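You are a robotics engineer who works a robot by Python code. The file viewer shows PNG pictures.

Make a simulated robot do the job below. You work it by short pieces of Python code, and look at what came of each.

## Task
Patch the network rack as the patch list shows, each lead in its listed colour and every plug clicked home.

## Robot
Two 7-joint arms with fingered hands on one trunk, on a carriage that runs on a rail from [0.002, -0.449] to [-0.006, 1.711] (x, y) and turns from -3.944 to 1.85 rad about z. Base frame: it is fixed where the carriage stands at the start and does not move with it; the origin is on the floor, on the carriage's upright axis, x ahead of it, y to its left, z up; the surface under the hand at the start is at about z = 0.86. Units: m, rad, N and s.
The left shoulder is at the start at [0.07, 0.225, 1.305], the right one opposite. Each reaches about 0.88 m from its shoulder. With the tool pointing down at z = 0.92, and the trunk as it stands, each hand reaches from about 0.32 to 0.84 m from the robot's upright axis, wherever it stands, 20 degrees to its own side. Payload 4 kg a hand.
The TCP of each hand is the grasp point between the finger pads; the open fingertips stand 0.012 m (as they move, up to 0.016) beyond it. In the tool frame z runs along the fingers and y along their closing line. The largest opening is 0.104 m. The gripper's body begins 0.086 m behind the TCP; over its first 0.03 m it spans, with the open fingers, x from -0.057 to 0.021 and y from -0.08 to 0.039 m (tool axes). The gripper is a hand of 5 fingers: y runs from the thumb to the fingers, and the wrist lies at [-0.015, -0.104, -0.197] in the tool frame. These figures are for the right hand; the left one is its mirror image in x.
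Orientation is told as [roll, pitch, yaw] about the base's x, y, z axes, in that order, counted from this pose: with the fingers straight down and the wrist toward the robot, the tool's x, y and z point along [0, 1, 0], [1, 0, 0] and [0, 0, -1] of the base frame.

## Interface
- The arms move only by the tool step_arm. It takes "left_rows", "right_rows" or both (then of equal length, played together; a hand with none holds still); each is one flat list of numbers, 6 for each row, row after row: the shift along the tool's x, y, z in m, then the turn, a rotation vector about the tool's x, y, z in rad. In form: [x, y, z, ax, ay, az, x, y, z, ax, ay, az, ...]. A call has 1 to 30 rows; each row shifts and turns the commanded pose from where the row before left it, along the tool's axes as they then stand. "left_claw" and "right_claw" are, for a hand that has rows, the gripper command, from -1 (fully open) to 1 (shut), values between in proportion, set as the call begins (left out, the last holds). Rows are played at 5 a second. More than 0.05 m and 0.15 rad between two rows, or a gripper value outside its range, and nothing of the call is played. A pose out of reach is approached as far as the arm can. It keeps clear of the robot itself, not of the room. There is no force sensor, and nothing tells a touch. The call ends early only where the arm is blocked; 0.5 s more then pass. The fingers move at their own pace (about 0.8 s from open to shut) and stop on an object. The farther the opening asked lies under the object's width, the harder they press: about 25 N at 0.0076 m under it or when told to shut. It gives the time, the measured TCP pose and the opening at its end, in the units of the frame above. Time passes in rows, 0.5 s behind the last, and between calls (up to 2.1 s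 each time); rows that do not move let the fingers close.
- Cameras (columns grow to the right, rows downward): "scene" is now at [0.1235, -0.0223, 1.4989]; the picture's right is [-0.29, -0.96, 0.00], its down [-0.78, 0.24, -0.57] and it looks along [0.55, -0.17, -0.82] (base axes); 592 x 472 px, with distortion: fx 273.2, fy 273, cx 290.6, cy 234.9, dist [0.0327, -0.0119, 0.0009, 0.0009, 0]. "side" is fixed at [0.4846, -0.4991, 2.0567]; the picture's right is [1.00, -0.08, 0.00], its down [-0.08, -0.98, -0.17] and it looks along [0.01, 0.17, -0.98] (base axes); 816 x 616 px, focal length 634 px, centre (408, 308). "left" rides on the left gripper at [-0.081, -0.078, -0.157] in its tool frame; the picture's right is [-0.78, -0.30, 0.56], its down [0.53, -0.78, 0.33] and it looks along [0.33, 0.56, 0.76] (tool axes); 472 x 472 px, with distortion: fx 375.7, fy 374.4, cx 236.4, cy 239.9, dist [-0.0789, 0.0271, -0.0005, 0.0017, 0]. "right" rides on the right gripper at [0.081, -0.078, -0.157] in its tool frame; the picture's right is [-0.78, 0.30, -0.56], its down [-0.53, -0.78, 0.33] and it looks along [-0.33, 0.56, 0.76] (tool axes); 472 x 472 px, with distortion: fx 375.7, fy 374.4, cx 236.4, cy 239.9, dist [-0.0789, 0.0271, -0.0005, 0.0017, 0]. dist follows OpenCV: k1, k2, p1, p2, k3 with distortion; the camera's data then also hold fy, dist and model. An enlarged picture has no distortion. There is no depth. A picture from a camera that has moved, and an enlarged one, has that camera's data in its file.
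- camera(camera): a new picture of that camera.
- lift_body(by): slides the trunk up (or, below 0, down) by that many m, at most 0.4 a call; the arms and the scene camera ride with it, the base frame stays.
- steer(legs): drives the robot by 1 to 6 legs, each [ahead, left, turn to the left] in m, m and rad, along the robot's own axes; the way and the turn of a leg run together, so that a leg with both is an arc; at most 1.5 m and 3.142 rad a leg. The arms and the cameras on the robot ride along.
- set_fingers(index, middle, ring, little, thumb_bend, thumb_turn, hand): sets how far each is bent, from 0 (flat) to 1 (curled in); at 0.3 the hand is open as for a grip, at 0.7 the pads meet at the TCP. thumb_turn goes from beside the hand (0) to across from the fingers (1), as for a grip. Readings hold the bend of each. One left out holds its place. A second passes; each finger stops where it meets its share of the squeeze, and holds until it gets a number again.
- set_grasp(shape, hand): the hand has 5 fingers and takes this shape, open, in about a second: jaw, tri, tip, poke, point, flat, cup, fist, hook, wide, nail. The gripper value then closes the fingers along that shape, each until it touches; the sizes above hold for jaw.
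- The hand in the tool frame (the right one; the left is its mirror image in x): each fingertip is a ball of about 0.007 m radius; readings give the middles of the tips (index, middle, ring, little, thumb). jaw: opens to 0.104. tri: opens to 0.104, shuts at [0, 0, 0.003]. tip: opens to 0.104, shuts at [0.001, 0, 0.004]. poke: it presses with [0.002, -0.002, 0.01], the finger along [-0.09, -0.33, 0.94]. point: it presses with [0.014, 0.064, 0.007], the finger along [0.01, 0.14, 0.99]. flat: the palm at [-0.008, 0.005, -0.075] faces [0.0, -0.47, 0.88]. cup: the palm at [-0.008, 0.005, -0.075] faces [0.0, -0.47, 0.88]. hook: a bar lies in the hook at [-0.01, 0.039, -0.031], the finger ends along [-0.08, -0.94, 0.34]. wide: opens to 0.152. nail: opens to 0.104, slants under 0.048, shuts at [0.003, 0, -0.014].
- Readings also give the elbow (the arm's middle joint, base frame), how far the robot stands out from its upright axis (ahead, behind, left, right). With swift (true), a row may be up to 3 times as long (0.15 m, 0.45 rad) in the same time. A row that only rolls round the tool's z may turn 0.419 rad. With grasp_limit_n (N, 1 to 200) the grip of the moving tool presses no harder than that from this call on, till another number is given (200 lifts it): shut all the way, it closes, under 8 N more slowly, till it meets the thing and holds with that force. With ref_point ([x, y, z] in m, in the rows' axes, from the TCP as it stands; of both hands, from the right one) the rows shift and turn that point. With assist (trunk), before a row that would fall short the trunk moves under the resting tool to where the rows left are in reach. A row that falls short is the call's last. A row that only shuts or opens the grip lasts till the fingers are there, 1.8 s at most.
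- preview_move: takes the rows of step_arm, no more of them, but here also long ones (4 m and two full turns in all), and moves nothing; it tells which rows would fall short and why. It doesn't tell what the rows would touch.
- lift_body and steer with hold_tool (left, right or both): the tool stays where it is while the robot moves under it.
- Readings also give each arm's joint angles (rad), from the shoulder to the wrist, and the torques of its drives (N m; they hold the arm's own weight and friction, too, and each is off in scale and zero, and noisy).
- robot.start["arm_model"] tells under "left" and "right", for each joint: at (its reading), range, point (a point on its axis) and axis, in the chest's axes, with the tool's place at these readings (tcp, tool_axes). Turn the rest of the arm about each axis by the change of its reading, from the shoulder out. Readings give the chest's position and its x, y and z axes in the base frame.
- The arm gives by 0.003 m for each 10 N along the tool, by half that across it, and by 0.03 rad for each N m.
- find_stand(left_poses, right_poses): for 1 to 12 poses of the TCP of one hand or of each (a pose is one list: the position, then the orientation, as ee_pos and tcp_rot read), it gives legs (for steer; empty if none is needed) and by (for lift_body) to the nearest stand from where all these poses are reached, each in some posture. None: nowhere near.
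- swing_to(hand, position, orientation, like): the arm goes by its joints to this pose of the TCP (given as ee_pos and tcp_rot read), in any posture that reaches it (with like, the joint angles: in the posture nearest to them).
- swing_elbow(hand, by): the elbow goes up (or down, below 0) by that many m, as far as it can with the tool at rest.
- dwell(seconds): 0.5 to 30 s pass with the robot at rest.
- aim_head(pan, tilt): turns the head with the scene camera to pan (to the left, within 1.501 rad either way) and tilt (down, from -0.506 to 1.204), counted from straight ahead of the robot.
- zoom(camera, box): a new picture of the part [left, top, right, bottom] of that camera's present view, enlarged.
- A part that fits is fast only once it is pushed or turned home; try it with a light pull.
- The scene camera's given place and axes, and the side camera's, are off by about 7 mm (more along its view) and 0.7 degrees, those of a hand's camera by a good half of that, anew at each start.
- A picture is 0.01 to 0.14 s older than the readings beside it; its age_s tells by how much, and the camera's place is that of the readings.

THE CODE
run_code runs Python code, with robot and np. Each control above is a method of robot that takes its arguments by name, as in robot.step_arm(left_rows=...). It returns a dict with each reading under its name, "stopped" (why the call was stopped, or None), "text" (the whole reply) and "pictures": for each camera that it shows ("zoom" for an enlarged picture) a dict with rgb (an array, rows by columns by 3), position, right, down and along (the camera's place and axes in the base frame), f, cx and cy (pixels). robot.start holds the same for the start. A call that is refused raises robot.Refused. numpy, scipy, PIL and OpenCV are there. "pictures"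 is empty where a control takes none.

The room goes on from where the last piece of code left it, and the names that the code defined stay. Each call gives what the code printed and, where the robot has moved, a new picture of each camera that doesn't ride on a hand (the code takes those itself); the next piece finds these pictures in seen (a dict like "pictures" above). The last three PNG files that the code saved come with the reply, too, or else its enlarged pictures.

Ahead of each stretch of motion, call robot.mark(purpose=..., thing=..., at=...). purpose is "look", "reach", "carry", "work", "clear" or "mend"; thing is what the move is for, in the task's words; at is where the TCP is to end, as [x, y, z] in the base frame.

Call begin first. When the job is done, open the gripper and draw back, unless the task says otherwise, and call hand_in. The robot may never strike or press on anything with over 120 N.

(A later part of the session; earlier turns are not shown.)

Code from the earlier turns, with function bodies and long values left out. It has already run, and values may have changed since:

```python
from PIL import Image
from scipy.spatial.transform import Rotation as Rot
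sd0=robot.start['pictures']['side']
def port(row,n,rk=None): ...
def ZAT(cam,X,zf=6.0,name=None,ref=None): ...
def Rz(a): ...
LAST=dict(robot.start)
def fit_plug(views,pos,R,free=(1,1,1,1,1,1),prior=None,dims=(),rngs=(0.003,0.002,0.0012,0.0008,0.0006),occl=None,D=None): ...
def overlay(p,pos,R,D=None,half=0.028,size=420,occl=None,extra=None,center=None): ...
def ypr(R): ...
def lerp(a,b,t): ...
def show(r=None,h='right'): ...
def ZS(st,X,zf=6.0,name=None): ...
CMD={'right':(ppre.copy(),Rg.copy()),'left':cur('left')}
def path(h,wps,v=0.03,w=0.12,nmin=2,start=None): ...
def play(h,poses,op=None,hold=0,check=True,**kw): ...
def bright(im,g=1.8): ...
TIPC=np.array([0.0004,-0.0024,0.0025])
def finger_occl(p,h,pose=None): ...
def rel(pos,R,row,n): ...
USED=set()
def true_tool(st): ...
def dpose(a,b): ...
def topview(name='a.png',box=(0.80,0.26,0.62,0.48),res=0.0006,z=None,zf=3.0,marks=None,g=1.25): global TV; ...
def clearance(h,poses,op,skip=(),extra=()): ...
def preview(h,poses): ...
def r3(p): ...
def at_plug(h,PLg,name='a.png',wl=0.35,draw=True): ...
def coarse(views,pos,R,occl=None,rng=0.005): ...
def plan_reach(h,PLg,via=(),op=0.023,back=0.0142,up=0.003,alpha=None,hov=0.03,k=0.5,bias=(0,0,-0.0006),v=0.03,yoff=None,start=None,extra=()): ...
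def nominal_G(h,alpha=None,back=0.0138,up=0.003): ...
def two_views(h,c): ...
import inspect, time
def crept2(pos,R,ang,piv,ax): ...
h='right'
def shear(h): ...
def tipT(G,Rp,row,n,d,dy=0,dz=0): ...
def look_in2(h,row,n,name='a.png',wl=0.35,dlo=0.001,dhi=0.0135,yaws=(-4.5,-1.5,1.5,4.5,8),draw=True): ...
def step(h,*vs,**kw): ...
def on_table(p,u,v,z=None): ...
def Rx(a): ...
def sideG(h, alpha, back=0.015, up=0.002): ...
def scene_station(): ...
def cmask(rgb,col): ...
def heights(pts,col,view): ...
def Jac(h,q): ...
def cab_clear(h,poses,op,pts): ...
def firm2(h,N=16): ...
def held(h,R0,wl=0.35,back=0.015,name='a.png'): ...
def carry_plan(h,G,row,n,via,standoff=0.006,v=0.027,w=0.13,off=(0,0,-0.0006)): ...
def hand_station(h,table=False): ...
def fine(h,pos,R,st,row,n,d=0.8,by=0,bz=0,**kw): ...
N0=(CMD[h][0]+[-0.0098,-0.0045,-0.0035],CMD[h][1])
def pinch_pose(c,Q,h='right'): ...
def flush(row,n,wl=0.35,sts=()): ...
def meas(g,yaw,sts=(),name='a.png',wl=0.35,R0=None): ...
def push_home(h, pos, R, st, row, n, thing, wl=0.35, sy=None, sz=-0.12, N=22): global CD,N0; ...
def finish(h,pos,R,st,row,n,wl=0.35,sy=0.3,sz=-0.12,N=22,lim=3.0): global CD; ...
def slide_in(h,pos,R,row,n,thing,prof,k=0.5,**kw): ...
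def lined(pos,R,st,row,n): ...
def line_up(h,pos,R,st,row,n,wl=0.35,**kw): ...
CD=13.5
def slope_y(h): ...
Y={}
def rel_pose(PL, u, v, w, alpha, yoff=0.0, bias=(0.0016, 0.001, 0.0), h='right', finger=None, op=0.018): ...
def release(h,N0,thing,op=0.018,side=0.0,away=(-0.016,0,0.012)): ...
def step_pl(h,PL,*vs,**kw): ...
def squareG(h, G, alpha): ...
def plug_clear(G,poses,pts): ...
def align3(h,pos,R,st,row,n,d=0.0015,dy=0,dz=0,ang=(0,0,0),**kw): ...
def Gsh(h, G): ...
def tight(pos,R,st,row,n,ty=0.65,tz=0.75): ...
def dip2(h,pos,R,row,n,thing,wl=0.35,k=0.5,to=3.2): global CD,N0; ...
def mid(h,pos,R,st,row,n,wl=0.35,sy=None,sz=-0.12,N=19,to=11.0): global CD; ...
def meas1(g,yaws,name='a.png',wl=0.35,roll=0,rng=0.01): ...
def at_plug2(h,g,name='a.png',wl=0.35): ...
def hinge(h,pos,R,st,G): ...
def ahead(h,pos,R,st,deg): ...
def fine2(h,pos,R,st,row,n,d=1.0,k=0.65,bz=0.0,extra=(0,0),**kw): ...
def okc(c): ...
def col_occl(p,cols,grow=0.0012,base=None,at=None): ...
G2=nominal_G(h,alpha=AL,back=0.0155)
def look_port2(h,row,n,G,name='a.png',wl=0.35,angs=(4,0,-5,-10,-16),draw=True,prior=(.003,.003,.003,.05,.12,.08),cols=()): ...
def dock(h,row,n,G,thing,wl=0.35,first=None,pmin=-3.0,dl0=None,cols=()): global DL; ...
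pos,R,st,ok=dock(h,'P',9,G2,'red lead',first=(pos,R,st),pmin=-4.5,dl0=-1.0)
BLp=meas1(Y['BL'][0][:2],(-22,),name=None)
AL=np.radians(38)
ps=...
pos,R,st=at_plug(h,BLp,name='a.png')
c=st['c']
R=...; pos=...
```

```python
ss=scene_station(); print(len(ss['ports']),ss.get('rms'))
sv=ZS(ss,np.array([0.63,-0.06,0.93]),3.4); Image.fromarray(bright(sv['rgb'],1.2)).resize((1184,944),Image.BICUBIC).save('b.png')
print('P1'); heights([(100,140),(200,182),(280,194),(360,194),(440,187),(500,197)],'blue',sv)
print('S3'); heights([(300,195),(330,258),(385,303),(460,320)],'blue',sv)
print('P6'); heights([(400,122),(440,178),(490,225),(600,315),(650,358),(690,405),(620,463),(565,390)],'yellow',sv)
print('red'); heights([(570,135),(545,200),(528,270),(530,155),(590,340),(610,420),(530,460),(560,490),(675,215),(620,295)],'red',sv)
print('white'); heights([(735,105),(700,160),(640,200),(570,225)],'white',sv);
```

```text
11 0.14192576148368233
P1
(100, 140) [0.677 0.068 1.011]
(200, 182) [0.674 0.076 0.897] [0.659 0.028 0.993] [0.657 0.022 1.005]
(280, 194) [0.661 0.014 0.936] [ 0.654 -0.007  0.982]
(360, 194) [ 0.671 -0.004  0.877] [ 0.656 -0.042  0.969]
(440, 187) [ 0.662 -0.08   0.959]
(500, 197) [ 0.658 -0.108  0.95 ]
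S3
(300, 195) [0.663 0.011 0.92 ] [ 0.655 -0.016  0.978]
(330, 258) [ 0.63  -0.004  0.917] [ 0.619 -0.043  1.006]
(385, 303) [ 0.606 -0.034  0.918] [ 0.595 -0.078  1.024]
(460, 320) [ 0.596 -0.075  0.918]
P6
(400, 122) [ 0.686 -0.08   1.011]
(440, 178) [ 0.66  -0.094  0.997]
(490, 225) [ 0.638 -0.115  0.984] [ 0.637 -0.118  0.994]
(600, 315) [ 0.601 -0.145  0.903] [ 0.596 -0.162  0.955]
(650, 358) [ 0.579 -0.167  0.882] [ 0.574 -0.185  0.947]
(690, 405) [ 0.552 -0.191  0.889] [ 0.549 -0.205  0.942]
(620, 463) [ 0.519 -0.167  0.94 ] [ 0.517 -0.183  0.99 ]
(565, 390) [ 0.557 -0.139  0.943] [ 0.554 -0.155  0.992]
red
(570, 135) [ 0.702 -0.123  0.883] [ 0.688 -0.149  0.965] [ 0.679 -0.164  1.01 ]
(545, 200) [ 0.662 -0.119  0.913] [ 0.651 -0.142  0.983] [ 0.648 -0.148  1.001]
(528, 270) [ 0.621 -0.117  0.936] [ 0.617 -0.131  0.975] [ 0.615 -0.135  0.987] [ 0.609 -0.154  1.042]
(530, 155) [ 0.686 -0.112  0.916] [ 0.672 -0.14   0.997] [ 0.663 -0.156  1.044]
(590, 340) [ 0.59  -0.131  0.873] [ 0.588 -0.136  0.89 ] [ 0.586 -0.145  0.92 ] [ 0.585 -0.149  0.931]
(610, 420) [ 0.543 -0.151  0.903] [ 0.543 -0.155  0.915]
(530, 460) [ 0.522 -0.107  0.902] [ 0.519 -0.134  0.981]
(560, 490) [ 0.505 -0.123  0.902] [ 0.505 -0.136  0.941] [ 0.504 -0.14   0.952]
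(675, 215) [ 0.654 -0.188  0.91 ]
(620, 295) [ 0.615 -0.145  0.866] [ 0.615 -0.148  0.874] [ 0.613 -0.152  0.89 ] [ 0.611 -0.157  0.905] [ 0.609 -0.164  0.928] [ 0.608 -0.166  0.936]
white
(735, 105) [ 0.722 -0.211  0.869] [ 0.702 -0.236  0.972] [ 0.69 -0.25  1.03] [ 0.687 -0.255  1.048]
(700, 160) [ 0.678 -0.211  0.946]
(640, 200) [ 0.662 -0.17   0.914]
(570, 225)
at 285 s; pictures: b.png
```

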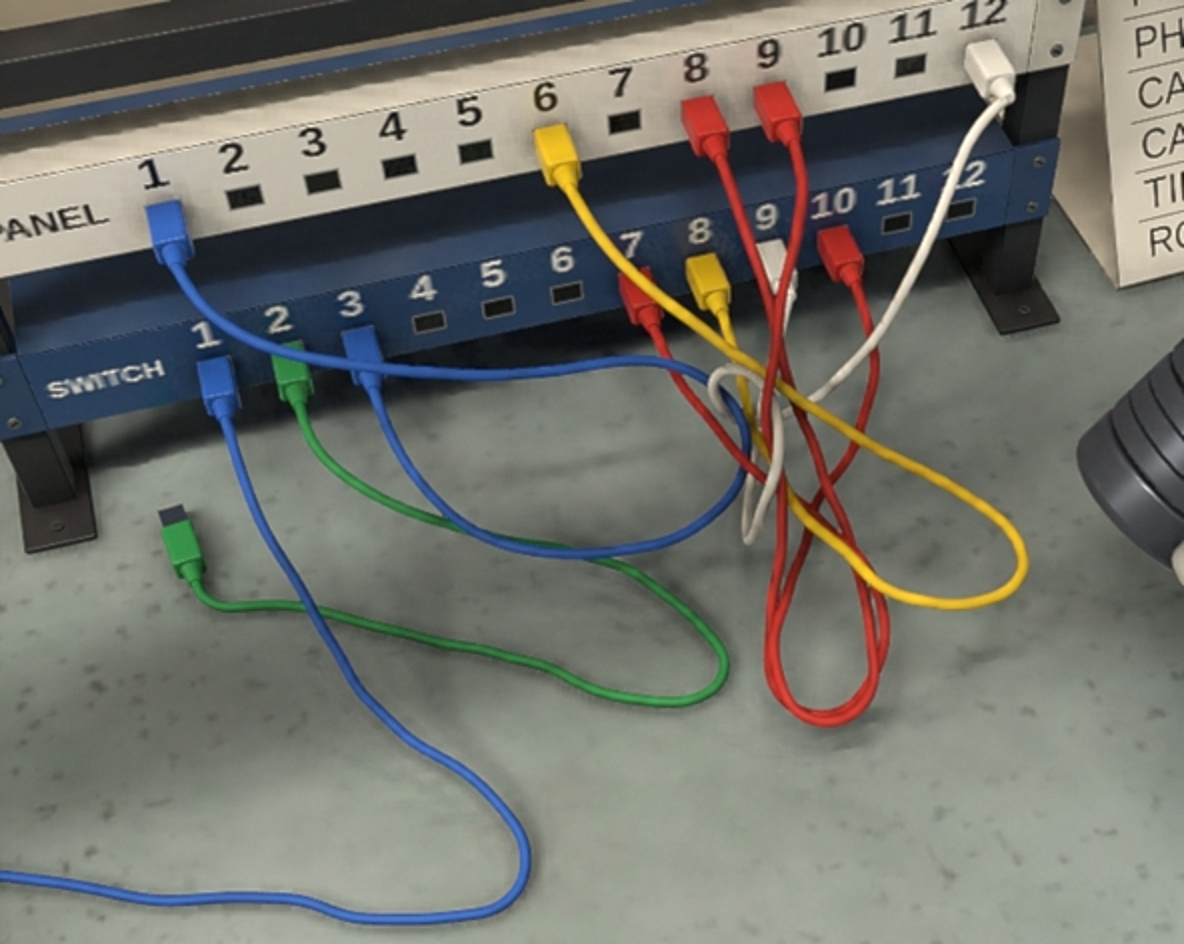

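```python
CB={'P1':[(0.703,0.079,1.015),(0.677,0.068,1.011),(0.659,0.028,0.993),(0.654,-0.007,0.982),(0.656,-0.042,0.969),(0.662,-0.08,0.959),(0.658,-0.108,0.95)],
'P6':[(0.703,-0.076,1.015),(0.686,-0.08,1.011),(0.66,-0.094,0.997),(0.638,-0.115,0.984),(0.596,-0.162,0.955),(0.574,-0.185,0.947),(0.549,-0.205,0.942),(0.519,-0.167,0.94),(0.557,-0.139,0.943)],
'P9':[(0.703,-0.169,1.015),(0.679,-0.164,1.01),(0.648,-0.148,1.001),(0.615,-0.135,0.985),(0.57,-0.125,0.94)],
'P12':[(0.703,-0.258,1.012),(0.70,-0.236,0.972),(0.678,-0.211,0.946),(0.662,-0.17,0.925),(0.65,-0.13,0.93)]}
G2=nominal_G(h,alpha=AL,back=0.0165); OFFS=(0.0012,0.0012,-0.0002)
ps=carry_plan(h,G2,'S',5,[((0.582,-0.385,0.915),0.1),((0.565,-0.25,1.0),0.6),((0.575,-0.10,1.025),0.9),((0.64,-0.035,1.015),1),((0.688,-0.032,0.99),1),((0.697,-0.038,0.955),1)],off=OFFS,v=0.032)
print(len(ps),clearance(h,ps[1:],0.008)); 
for k,v in CB.items(): print(k,[a[0] for a in cab_clear(h,ps,0.008,v)],plug_clear(G2,ps,v))
preview(h,ps)
```

```text
24 {}
P1 [176, 182, 188, 194, 200, 202, 199, 183, 166, 147, 129, 114, 105, 101, 91, 70, 45, 28, 20, 20, 16, 2, -5, -9] [300, 292, 284, 273, 258, 240, 218, 194, 170, 147, 124, 104, 89, 83, 74, 55, 36, 28, 19, 22, 26, 29, 37, 45]
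P6 [59, 71, 77, 83, 91, 98, 88, 75, 64, 56, 54, 56, 59, 61, 62, 57, 49, 40, 23, 13, 6, 9, 8, 8] [196, 187, 177, 164, 148, 128, 106, 85, 67, 57, 55, 49, 44, 44, 44, 41, 40, 37, 33, 37, 46, 57, 68, 78]
P9 [115, 121, 126, 132, 138, 141, 142, 130, 112, 92, 70, 52, 46, 48, 53, 62, 70, 77, 75, 73, 71, 67, 60, 56] [270, 262, 252, 239, 221, 199, 175, 150, 124, 98, 70, 44, 30, 32, 45, 66, 84, 93, 100, 108, 110, 113, 117, 123]
P12 [113, 120, 129, 139, 147, 140, 132, 123, 117, 115, 116, 113, 111, 112, 112, 111, 110, 109, 104, 99, 86, 72, 63, 57] [207, 197, 185, 172, 156, 139, 123, 111, 103, 97, 97, 99, 95, 96, 99, 103, 110, 114, 110, 107, 101, 93, 91, 90]
24 rows: every row is in reach
at 285 s; pictures: scene, side
```

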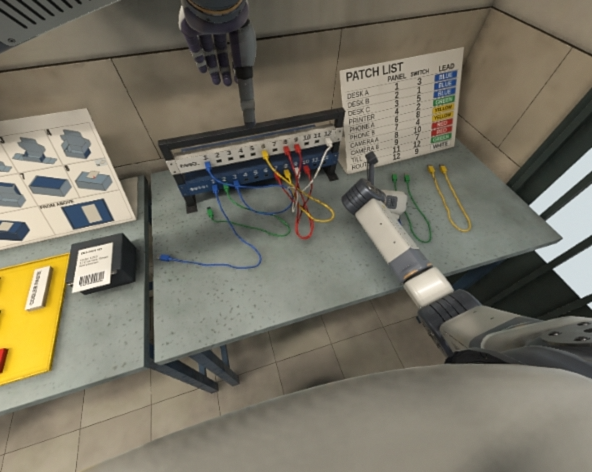

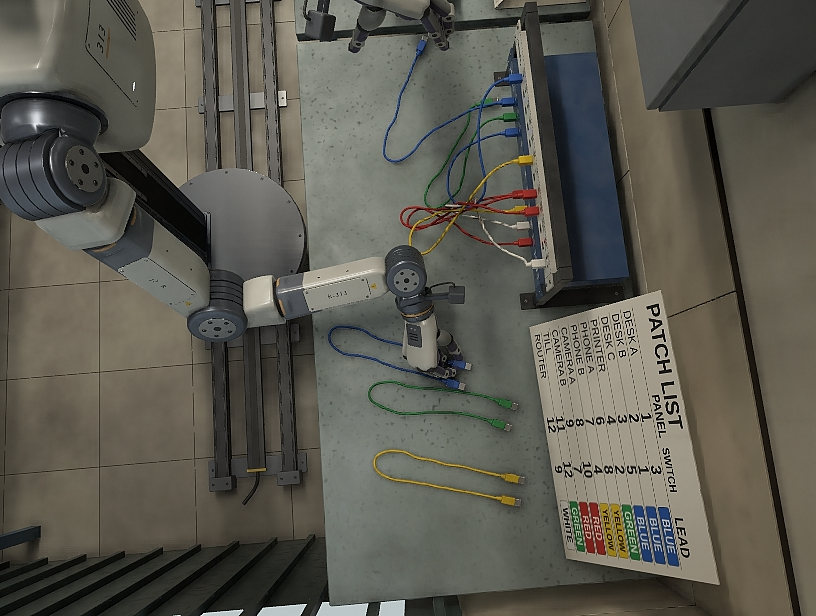

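```python
ps=carry_plan(h,G2,'S',5,[((0.582,-0.385,0.915),0.1),((0.565,-0.25,1.0),0.6),((0.575,-0.095,1.022),0.9),((0.635,-0.022,1.012),1),((0.688,-0.026,0.99),1),((0.697,-0.036,0.955),1)],off=OFFS,v=0.034)
print(len(ps),clearance(h,ps[1:],0.008))
robot.mark(purpose='carry',thing='blue lead',at=r3(ps[-1][0])); play(h,ps); show(h=h); FREE=dict(LAST)
pos,R,st=look_port2(h,'S',5,Gsh(h,G2),angs=(6,2,-3,-8))
topview('c.png',box=(0.78,0.20,0.75,0.45),res=0.0007)
```

```text
23 {}
right 23 rows; read-cmd mm [ 0.5 -2.1  1.2] mrad [ 6.  -5.8 -6.8] gap 0.009 t 290.3
t 290.3 pos [0.7021, -0.0463, 0.9357] rot [0.669, 0.006, -1.575] gap 0.009 q [0.82, -0.016, -0.904, 1.031, -0.286, -1.644, 2.496] elbow [0.3249, -0.1496, 1.0825] chest [-0.0007, 0.0571, 1.3055]
  tips [0.0012, 0.0106, 0.0043] [0.0036, -0.013, 0.0023] bend [0.66, 1.0, 1.0, 1.0, 0.66, 1.0] tau [16.71, -2.72, 2.37, 5.63, -1.12, 0.01, -0.12]
S5: ports 7 rms 0.17 | tip mm, ypr deg [-3.19 -4.36  1.01] [-7.7  1.4 10.8] [(0.81, 75), (0.79, 82)] hand [ 0.45 -1.79  0.87] pinch [-18.2   1.9   1.6] shear -5.8
at 290 s; pictures: scene, side, a.png, c.png
```

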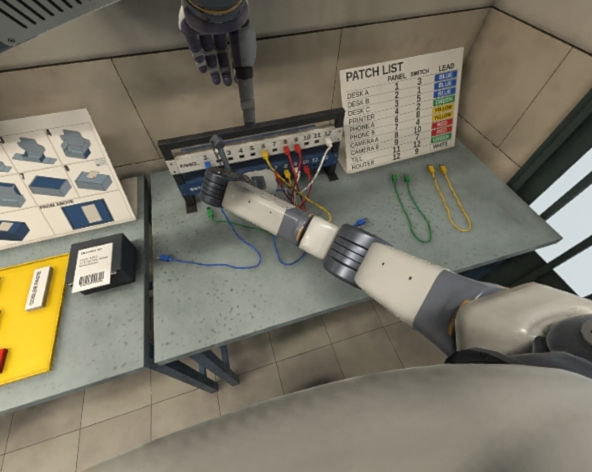

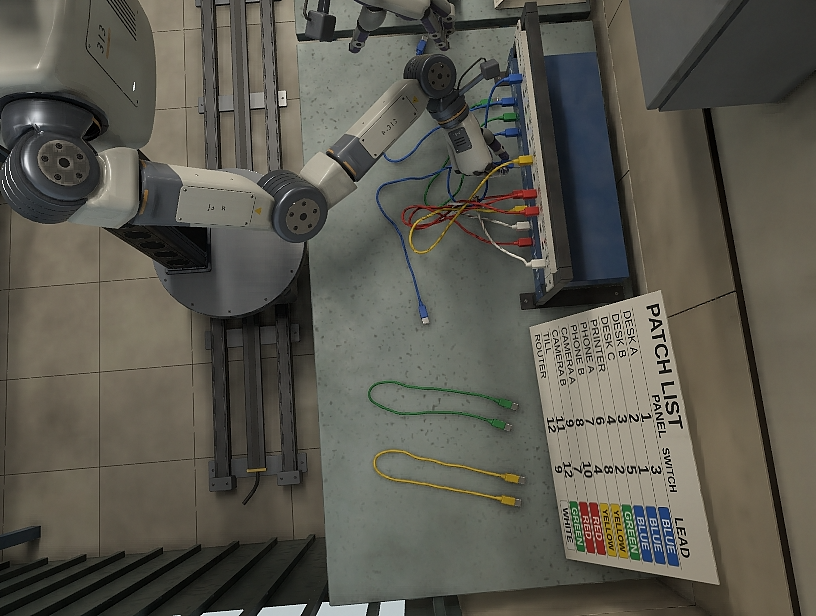

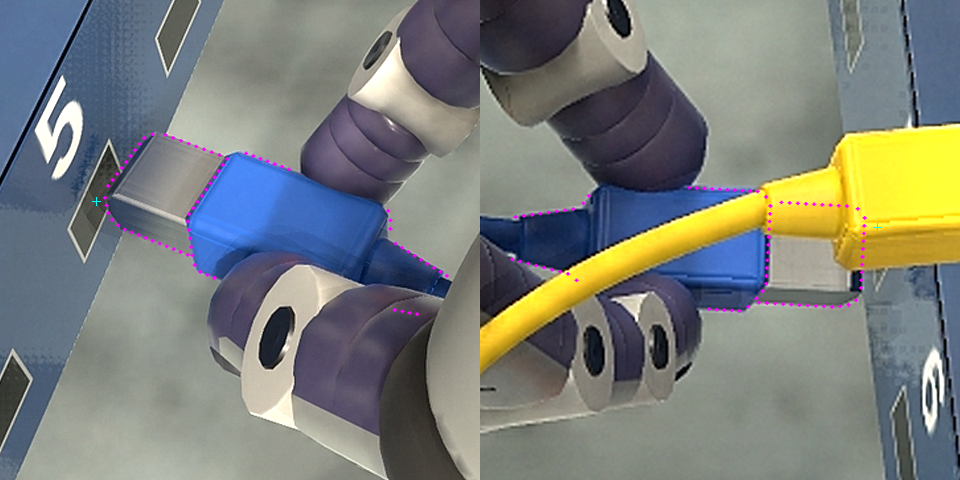

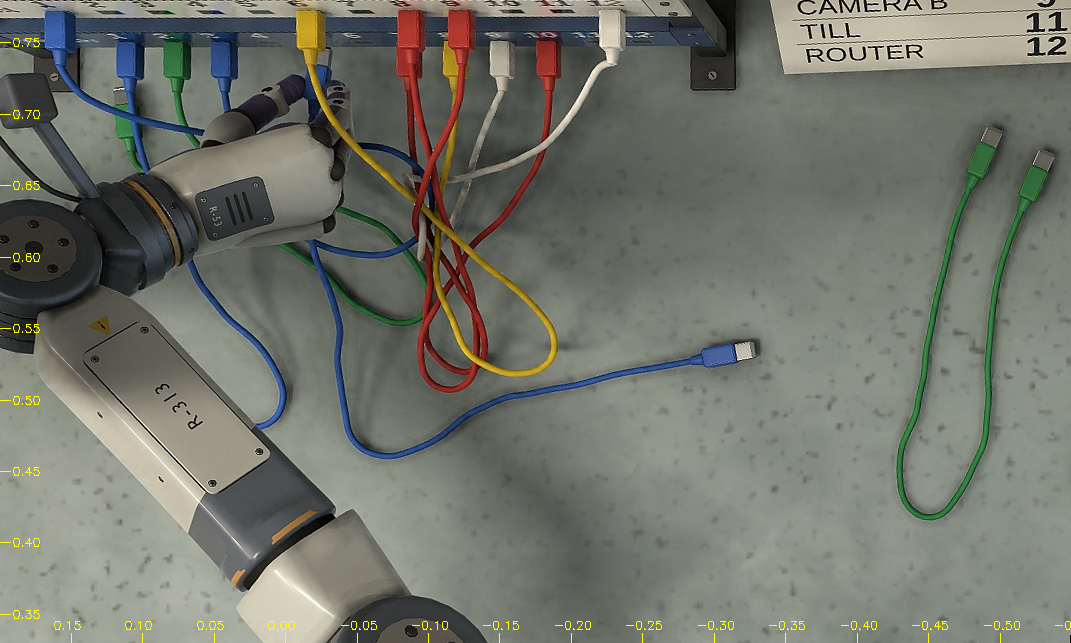

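```python
step(h,(-1.5,0.8,0),hold=3,grasp_limit_n=13); show(h=h)
pos,R,st=look_port2(h,'S',5,Gsh(h,nominal_G(h,alpha=AL,back=0.018)),angs=(4,0,-4),cols=('yellow',))
```

```text
right 4 rows; read-cmd mm [ 0.2 -2.2  0.9] mrad [ 6.  -5.8 -6.8] gap 0.0105 t 291.4
t 291.4 pos [0.7003, -0.0457, 0.9354] rot [0.669, 0.006, -1.575] gap 0.0105 q [0.819, -0.017, -0.904, 1.037, -0.288, -1.648, 2.496] elbow [0.324, -0.1496, 1.0841] chest [-0.0005, 0.057, 1.3055]
  tips [0.0012, 0.0106, 0.0043] [0.0021, -0.013, 0.002] bend [0.67, 1.0, 1.0, 1.0, 0.66, 1.0] tau [16.97, -3.19, 2.15, 5.75, -1.04, 0.06, -0.05]
S5: ports 6 rms 0.17 | tip mm, ypr deg [-5.56 -0.66  0.31] [-3.   1.6  5.3] [(0.8, 81), (0.89, 54)] hand [ 0.37 -1.3   0.48] pinch [-17.   2.   2.] shear -2.2
at 291 s; pictures: scene, side, a.png
```

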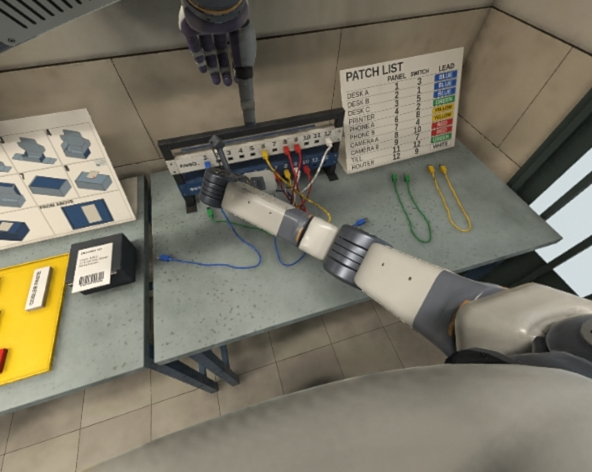

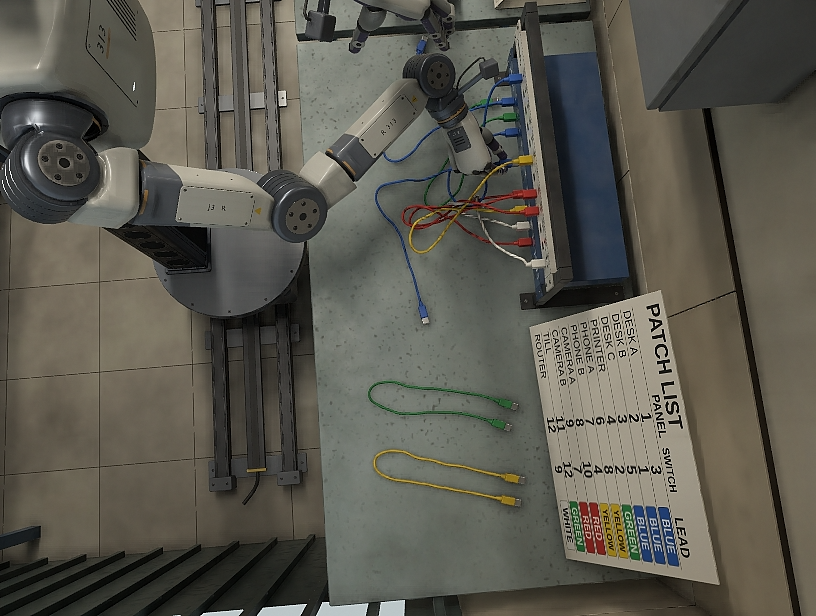

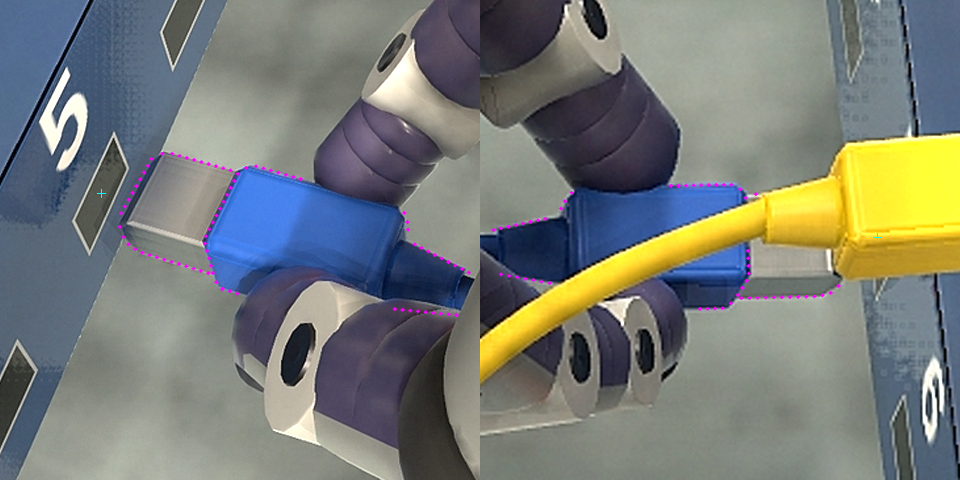

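```python
COLS=()
src=inspect.getsource(look_in2).replace("    Fs=[feat","    if COLS: oc=[col_occl(p,COLS,base=o,at=c) for p,o in zip(vw,oc)]\n    Fs=[feat")
exec(src); look_in=look_in2
COLS=('yellow',)
pos,R,st,ok=dock(h,'S',5,G2,'blue lead',first=(pos,R,st),dl0=0.0,cols=COLS)
if ok: pos,R,st=mid(h,pos,R,st,'S',5)
show(h=h)
```

```text
hinge 1.8 expect 0.0
right 4 rows; read-cmd mm [ 0.7 -1.5 -0.2] mrad [ 8.5 -0.  -9.6] gap 0.0107 t 292.6
S5: ports 8 rms 0.64 | tip mm, ypr deg [-0.51  0.22 -1.08] [-0.5  1.3  0.4] [(0.87, 68), (0.89, 44)] hand [ 1.06 -1.22 -0.24] pinch [-17.1   2.    2.3] shear -2.2
hinge 1.8 creep 0.0 pred [-0.51  0.22 -1.08] [-0.5  1.3  0.4]
right 2 rows; read-cmd mm [ 0.8 -3.   0.7] mrad [ 8.5 -0.  -9.6] gap 0.0107 t 293.2
S5: ports 8 rms 0.73 | tip mm, ypr deg [-0.84 -0.33  1.1 ] [-0.6  0.6  0.3] [(0.87, 69), (0.81, 43)] hand [ 0.78 -1.75  0.55] pinch [-17.    1.9   2.1] shear -2.2
hinge 1.1 creep 0.0 pred [-0.84 -0.33  1.1 ] [-0.6  0.6  0.3]
right 2 rows; read-cmd mm [ 1.4 -1.9  1.4] mrad [ 8.5 -0.  -9.6] gap 0.0107 t 293.7
S5: ports 8 rms 0.55 | tip mm, ypr deg [-0.75  0.5   0.99] [-0.4  0.7 -0.2] [(0.86, 69), (0.81, 42)] hand [ 0.89 -1.28  1.03] pinch [-17.    1.9   2.1] shear -2.2
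hinge 1.1 creep 0.0 pred [-0.75  0.5   0.99] [-0.4  0.7 -0.2]
right 3 rows; read-cmd mm [ 1.  -3.1  1.3] mrad [ 8.5 -0.  -9.6] gap 0.0106 t 294.7
S5 in: tip,ypr [2.27 0.24 0.19] [-0.8  0.2 -0.6] [(0.88, 64), (0.83, 41)] pin [0.6 0.3] ports 9 hand [-0.05 -0.96  0.58] force [1.4 0.7 0.5] index u,w [-14.7   2.1] thumb u,w [-16.5   3.3] shear -2.2
right 4 rows; read-cmd mm [-1.5 -3.3  0.8] mrad [  7.4   1.9 -12.7] gap 0.0095 t 295.9
S5 in: tip,ypr [6.87 0.07 0.15] [-0.3 -1.1 -0.9] [(0.9, 50), (0.77, 26)] pin [ 0.2 -0.4] ports 9 hand [-2.03 -1.8   0.78] force [ 8.   2.5 -0.6] index u,w [-13.6   1.9] thumb u,w [-15.    2.1] shear -0.5
t 295.9 pos [0.7146, -0.046, 0.934] rot [0.669, -0.06, -1.541] gap 0.0095 q [0.883, -0.026, -1.0, 0.935, -0.241, -1.607, 2.506] elbow [0.3378, -0.1478, 1.1003] chest [-0.0016, 0.0558, 1.3043]
  tips [0.001, 0.0101, 0.0045] [0.0012, -0.0116, 0.0032] bend [0.67, 1.0, 1.0, 1.0, 0.66, 1.0] tau [19.65, -4.17, 2.7, 5.64, -1.35, 1.26, 0.01]
at 296 s; pictures: scene, side, a.png, b.png, c.png
```

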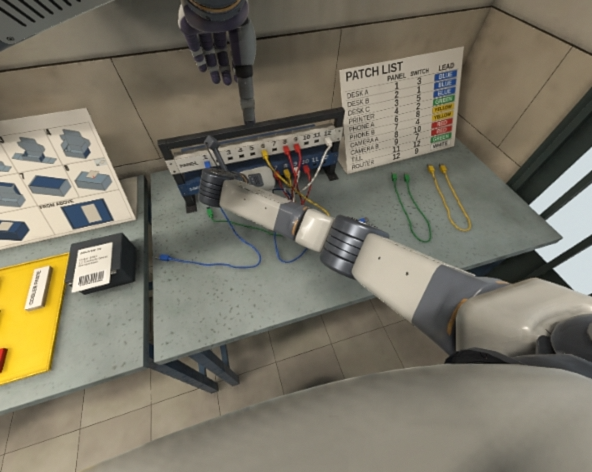

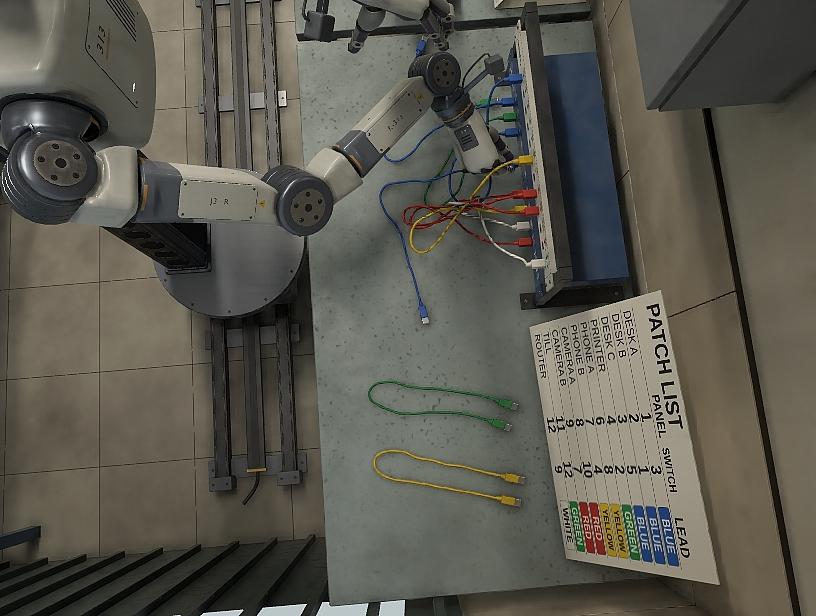

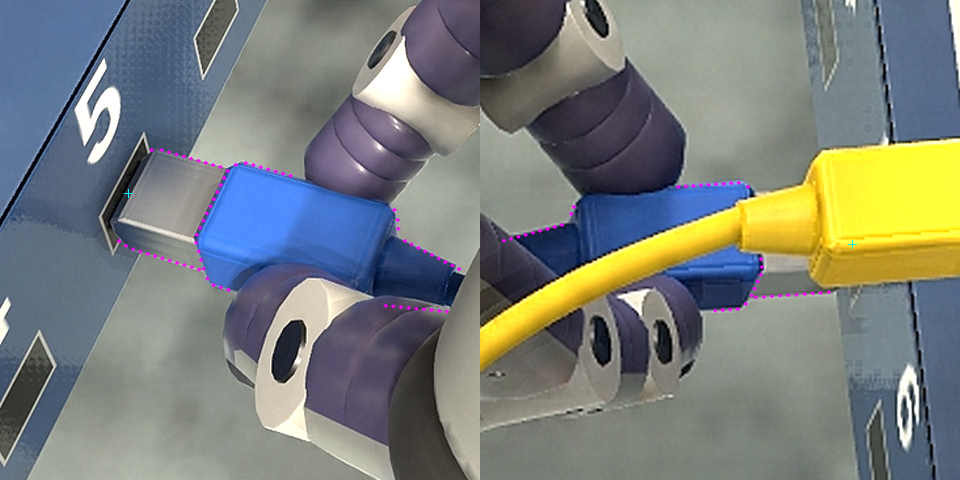

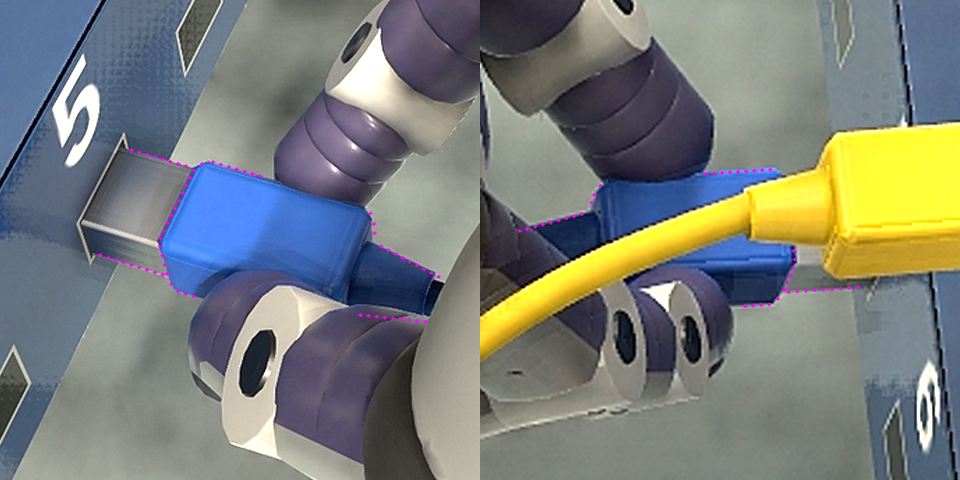

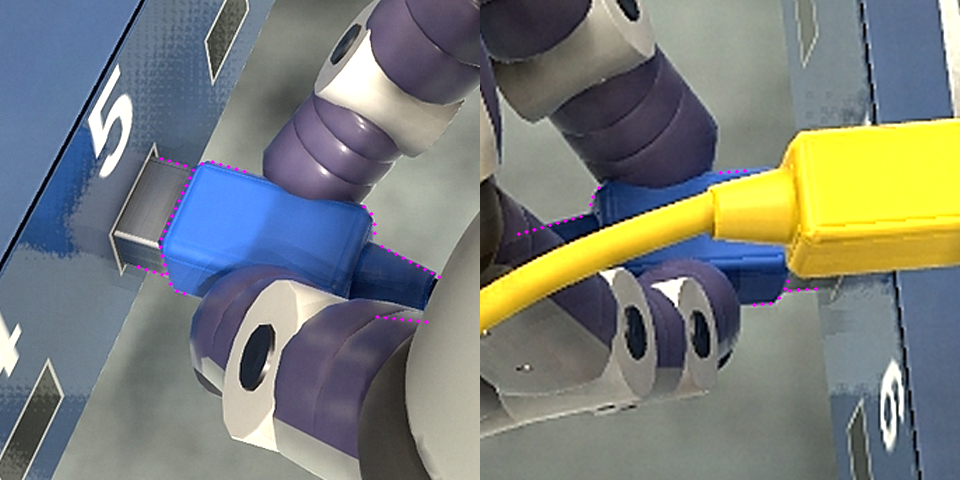

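```python
pos,R,st=finish(h,pos,R,st,'S',5,sy=slope_y(h)*0.9); show(h=h); COLS=()
BR2=meas1((0.533,-0.313),(-75,-82,-90),name='a.png')
```

```text
right 5 rows; read-cmd mm [-6.4 -4.3  1.8] mrad [  4.5  -0.2 -15.6] gap 0.0087 t 297.3
S5 in: tip,ypr [13.23  0.39 -0.01] [ 0.7 -0.4 -0.4] [(0.89, 47), (0.83, 6)] pin [ 0.1 -0.2] ports 9 hand [-6.23 -3.22  1.14] force [18.   3.5 -1. ] index u,w [-12.6   1.7] thumb u,w [-15.8   2. ] shear 3.3
t 297.3 pos [0.7214, -0.0449, 0.9348] rot [0.671, -0.063, -1.544] gap 0.0087 q [0.956, -0.024, -1.131, 0.862, -0.11, -1.581, 2.574] elbow [0.3477, -0.143, 1.1177] chest [-0.0032, 0.0551, 1.3057]
  tips [0.0008, 0.0113, 0.0049] [-0.0005, -0.0113, 0.0018] bend [0.67, 1.0, 1.0, 1.0, 0.66, 1.0] tau [23.15, -3.99, 3.34, 5.56, -2.21, 2.76, 0.13]
plug [ 0.5335 -0.3147  0.867 ] [-79.9  -1.3   1.9] [(0.98, 105)]
at 297 s; pictures: scene, side, c.png, a.png
```

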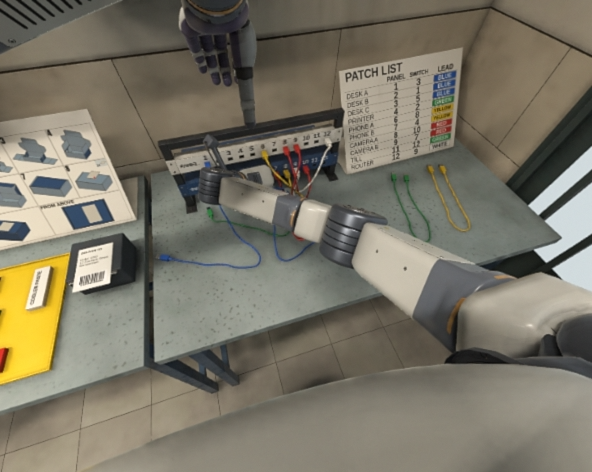

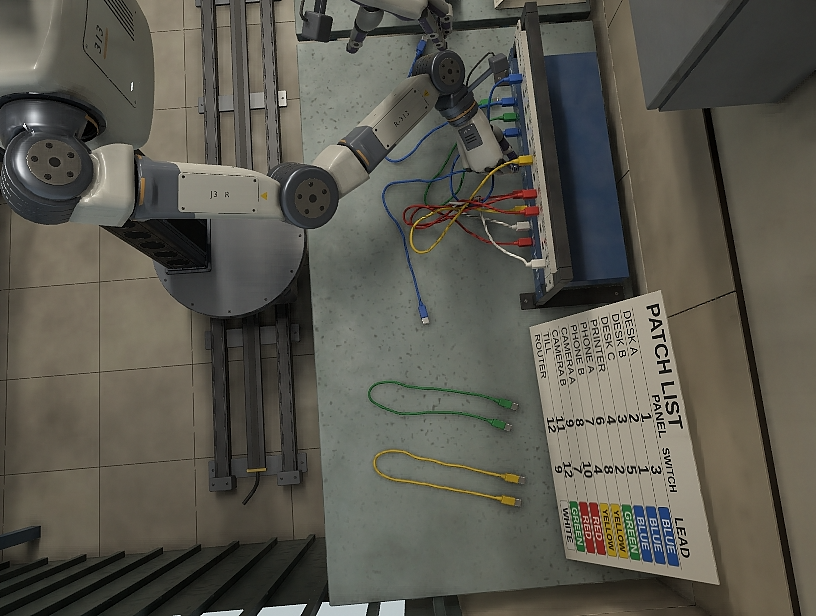

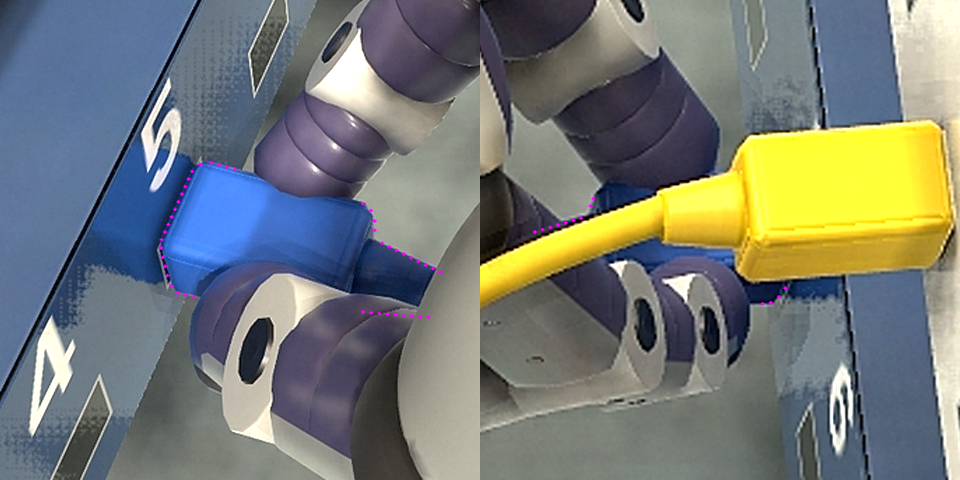

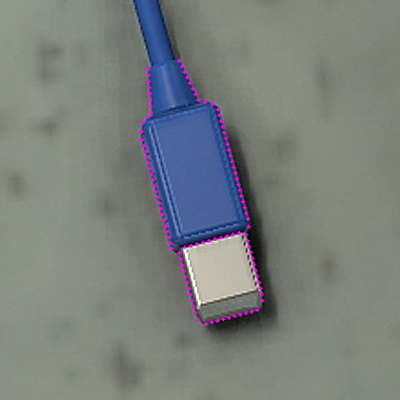

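```python
USED.add(('S',5)); AL=np.radians(40)
def nudge_poses(PL,th1,hy0,hy1,op=0.03,n=5,bias=(0.002,0.0008,0.0003),piv=-0.022):
    th0=ypr(PL[1])[0]; Pv=PL[0]+Rz(th0)@[piv,0,0]; out=[]
    for t,v in [(0,-0.0175),(0,-0.014)]+[((i+1)/n,-0.0128) for i in range(n)]+[(1,-0.018)]:
        th=th0+(np.radians(th1)-th0)*t; hy=hy0+(hy1-hy0)*t
        out.append(rel_pose((Pv,Rz(th)),-piv+0.006,v,0.003,AL,yoff=hy-np.degrees(th),finger='index',op=op,bias=bias))
    return out
NP=nudge_poses(BR2,-28,-38,-32)
L=(N0[0]+[-0.014,0.002,0.022],N0[1]); c1=NP[0][0]+NP[0][1]@TIPC
def ori(t): return lerp(L,NP[0],t)[1]
ps=path(h,[pinch_pose((0.685,-0.035,0.995),ori(0.02)),pinch_pose((0.615,-0.06,1.03),ori(0.2)),pinch_pose((0.545,-0.21,1.005),ori(0.65)),pinch_pose(c1+[-0.002,-0.004,0.045],ori(1)),NP[0]],start=L,v=0.034)
print(len(ps),clearance(h,ps,0.03,extra=[BR2]))
for k,v in CB.items(): print(k,[a[0] for a in cab_clear(h,ps+NP,0.03,v)])
preview(h,[N0,L]+ps+NP[1:])
```

```text
19 {'plug0': (0.8, 18, 0), 'table': (1.3, 18, 6), 'P6b': (11.9, 0, 3)}
P1 [6, 16, 18, 21, 37, 55, 70, 86, 99, 111, 127, 143, 158, 173, 165, 157, 148, 139, 132, 132, 129, 127, 125, 124, 122, 121, 124]
P6 [-1, 1, 5, 17, 33, 48, 54, 60, 59, 57, 52, 45, 41, 45, 48, 45, 34, 18, 5, 5, 3, 2, 1, -1, -2, -3, -1]
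P9 [68, 69, 71, 69, 65, 59, 50, 47, 47, 49, 65, 82, 100, 111, 100, 89, 79, 69, 59, 59, 56, 55, 53, 52, 50, 48, 52]
P12 [77, 89, 95, 99, 104, 108, 109, 112, 109, 112, 121, 124, 125, 130, 136, 140, 141, 137, 131, 131, 127, 124, 122, 120, 117, 115, 118]
28 rows: every row is in reach
at 297 s; pictures: scene, side
```

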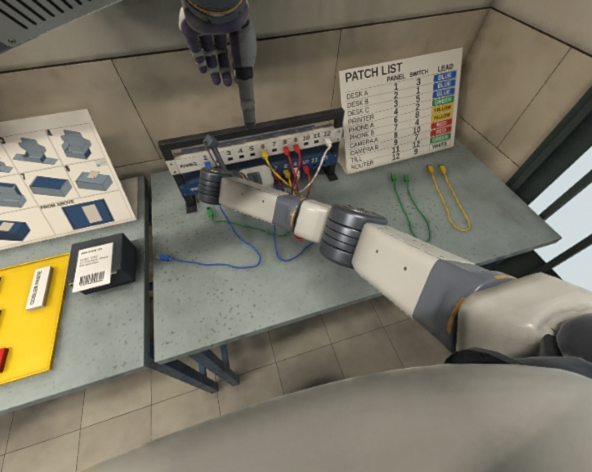

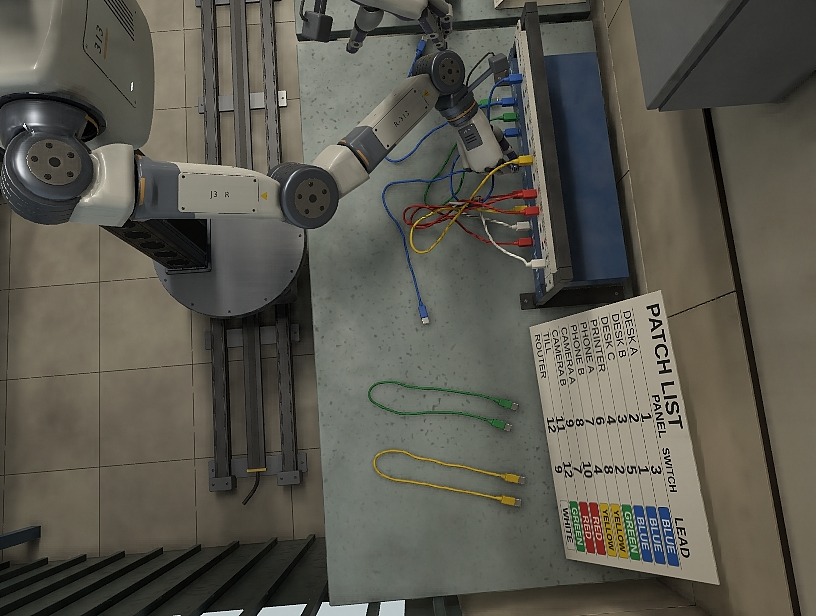

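```python
print(len(ps), len(NP), AL, USED)
print(BR2)
print(Y)
show_ = robot.camera(camera='side')
from PIL import Image
Image.fromarray(show_['pictures']['side']['rgb']).save('side.png')
```

```text
19 8 0.6981317007977318 {('S', 3), ('P', 12), ('S', 9), ('S', 2), ('P', 1), ('P', 8), ('S', 5), ('S', 8), ('S', 1), ('S', 7), ('P', 6), ('S', 10), ('P', 9)}
(array([ 0.5335, -0.3147,  0.867 ]), array([[ 0.1751,  0.9846,  0.    ],
       [-0.9846,  0.1751,  0.    ],
       [ 0.    ,  0.    ,  1.    ]]))
{'BL': (array([ 0.6009, -0.41  ,  0.8671]), array([[ 0.9256,  0.3785,  0.    ],
       [-0.3785,  0.9256, -0.    ],
       [-0.    ,  0.    ,  1.    ]])), 'BR': (array([ 0.5859, -0.447 ,  0.8671]), array([[ 0.9256,  0.3785,  0.    ],
       [-0.3785,  0.9256, -0.    ],
       [-0.    ,  0.    ,  1.    ]])), 'GL': (array([ 0.6793, -0.4913,  0.867 ]), array([[ 0.9134,  0.4072,  0.    ],
       [-0.4072,  0.9134, -0.    ],
       [-0.    ,  0.    ,  1.    ]])), 'GR': (array([ 0.6629, -0.5278,  0.8671]), array([[ 0.9119,  0.4104,  0.    ],
       [-0.4104,  0.9119, -0.    ],
       [-0.    ,  0.    ,  1.    ]])), 'YL': (array([ 0.6772, -0.6245,  0.8671]), array([[ 0.9605,  0.2782,  0.    ],
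       [-0.2782,  0.9605, -0.    ],
       [-0.    ,  0.    ,  1.    ]])), 'YR': (array([ 0.6663, -0.6625,  0.8671]), array([[ 0.9597,  0.281 ,  0.    ],
       [-0.281 ,  0.9597, -0.    ],
       [-0.    ,  0.    ,  1.    ]]))}
at 297 s; pictures: side.png
```

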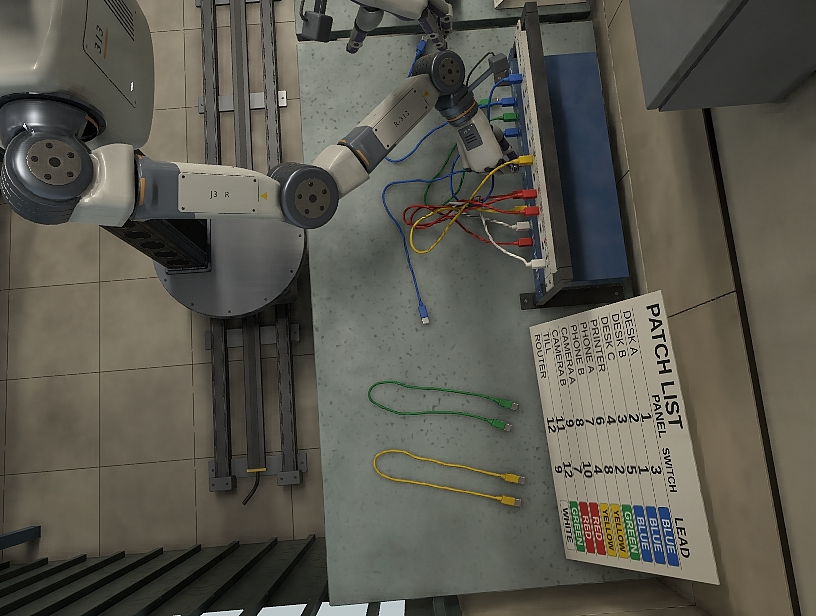

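```python
from scipy.spatial.transform import Rotation as Rot
h='right'
release(h,N0,'blue lead',op=0.018,away=(-0.014,0.002,0.022))
print('L diff',CMD[h][0]-L[0])
robot.mark(purpose='reach',thing='blue lead',at=r3(NP[0][0]))
play(h,ps,op=0.03)
a=ZAT('side',BR2[0],5,ref=sd0)
st=hand_station(h); b=ZS(st,BR2[0],2.5)
Image.fromarray(np.hstack([overlay(p,*BR2,size=480,half=0.05) for p in (a,b)])).save('a.png')
show(h=h)
```

```text
right 2 rows; read-cmd mm [ 2.  -1.8  0.5] mrad [ 6.7 -5.1 -4.3] gap 0.0079 t 298.1
right 4 rows; read-cmd mm [-0.7 -2.7  0.2] mrad [ 6.7 -5.1 -4.3] gap 0.0188 t 299.5
L diff [0. 0. 0.]
right 19 rows; read-cmd mm [-0.2  0.3 -0.3] mrad [ 3.6 -5.2 -9. ] gap 0.0304 t 304.1
t 304.1 pos [0.5315, -0.3037, 0.8718] rot [0.7, 0.006, -2.243] gap 0.0304 q [0.253, 0.052, -0.168, 1.491, -0.833, -1.763, 2.468] elbow [0.1709, -0.1857, 0.9826] chest [0.0003, 0.0569, 1.3063]
  tips [-0.0004, 0.022, 0.0044] [-0.0003, -0.0232, 0.0023] bend [0.58, 0.93, 0.95, 0.96, 0.58, 1.0] tau [9.87, -0.21, -0.38, 6.38, -0.65, 0.0, -0.17]
at 304 s; pictures: scene, side, a.png
```

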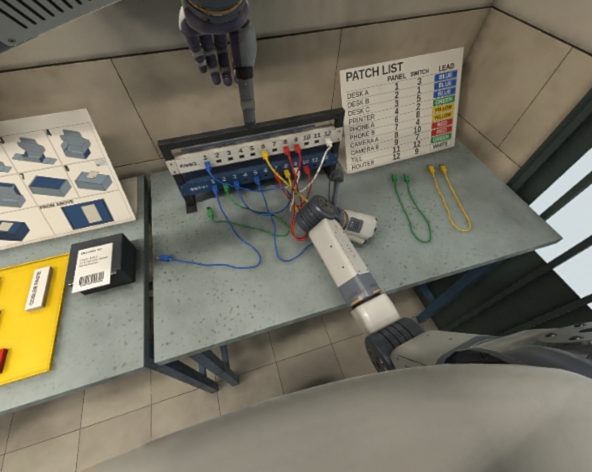

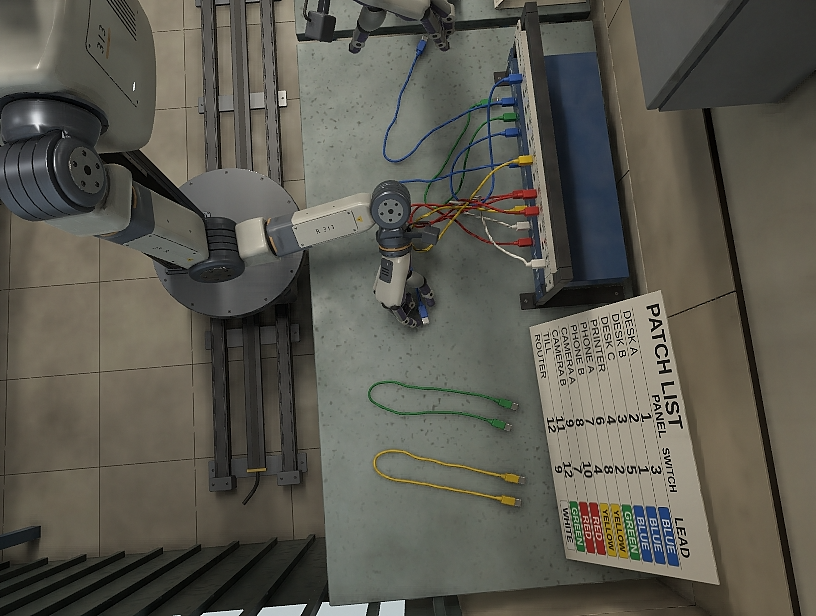

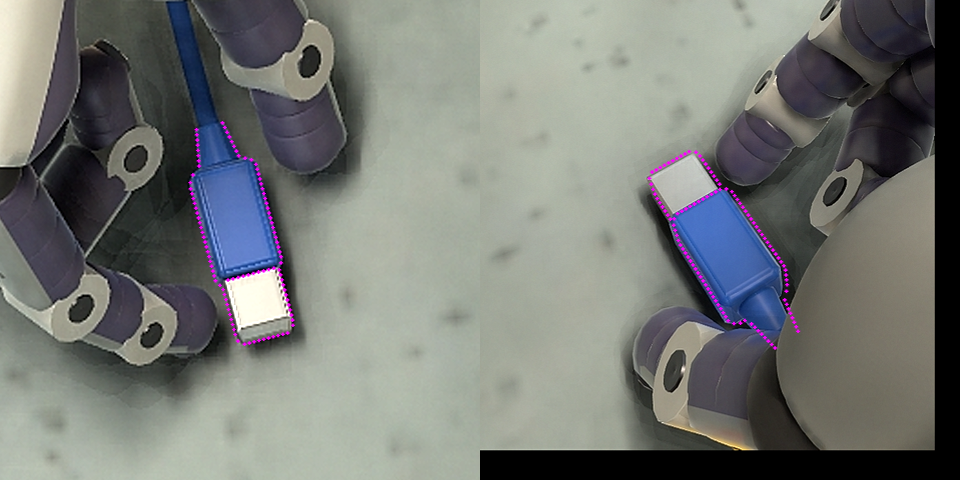

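```python
robot.mark(purpose='reach',thing='blue lead',at=r3(NP[-1][0]))
play(h,NP[1:],check=False)
Pv=BR2[0]+BR2[1]@[-0.022,0,0]
g=Pv+Rz(np.radians(-30))@[0.022,0,0]
print(g)
PL=meas1(g[:2],(-45,-35,-25),name='b.png')
pos,R,st=at_plug(h,PL)
print(flush('S',5).shape)
```

```text
right 7 rows; read-cmd mm [-1.   0.2  0.3] mrad [-0.4 -4.3 -9.7] gap 0.028 t 305.9
[ 0.5487 -0.304   0.867 ]
plug [ 0.5495 -0.3102  0.8671] [-34.5  -2.4  -0.6] [(0.51, 108)]
ports 0 None | pinch centre in plug frame mm [ 4.3 14.3  3.8] yaw diff 5.8 moved [ 1.   0.2 -0. ] [(0.21, 81)] hand [-0.    0.7   0.47] [  2.3  -4.6 -11.9]
S 5 [13.37  0.16  0.04] [0.1 0.  1.1] [(0.71, 80)]
(300, 300, 3)
at 306 s; pictures: scene, side, b.png, a.png
```

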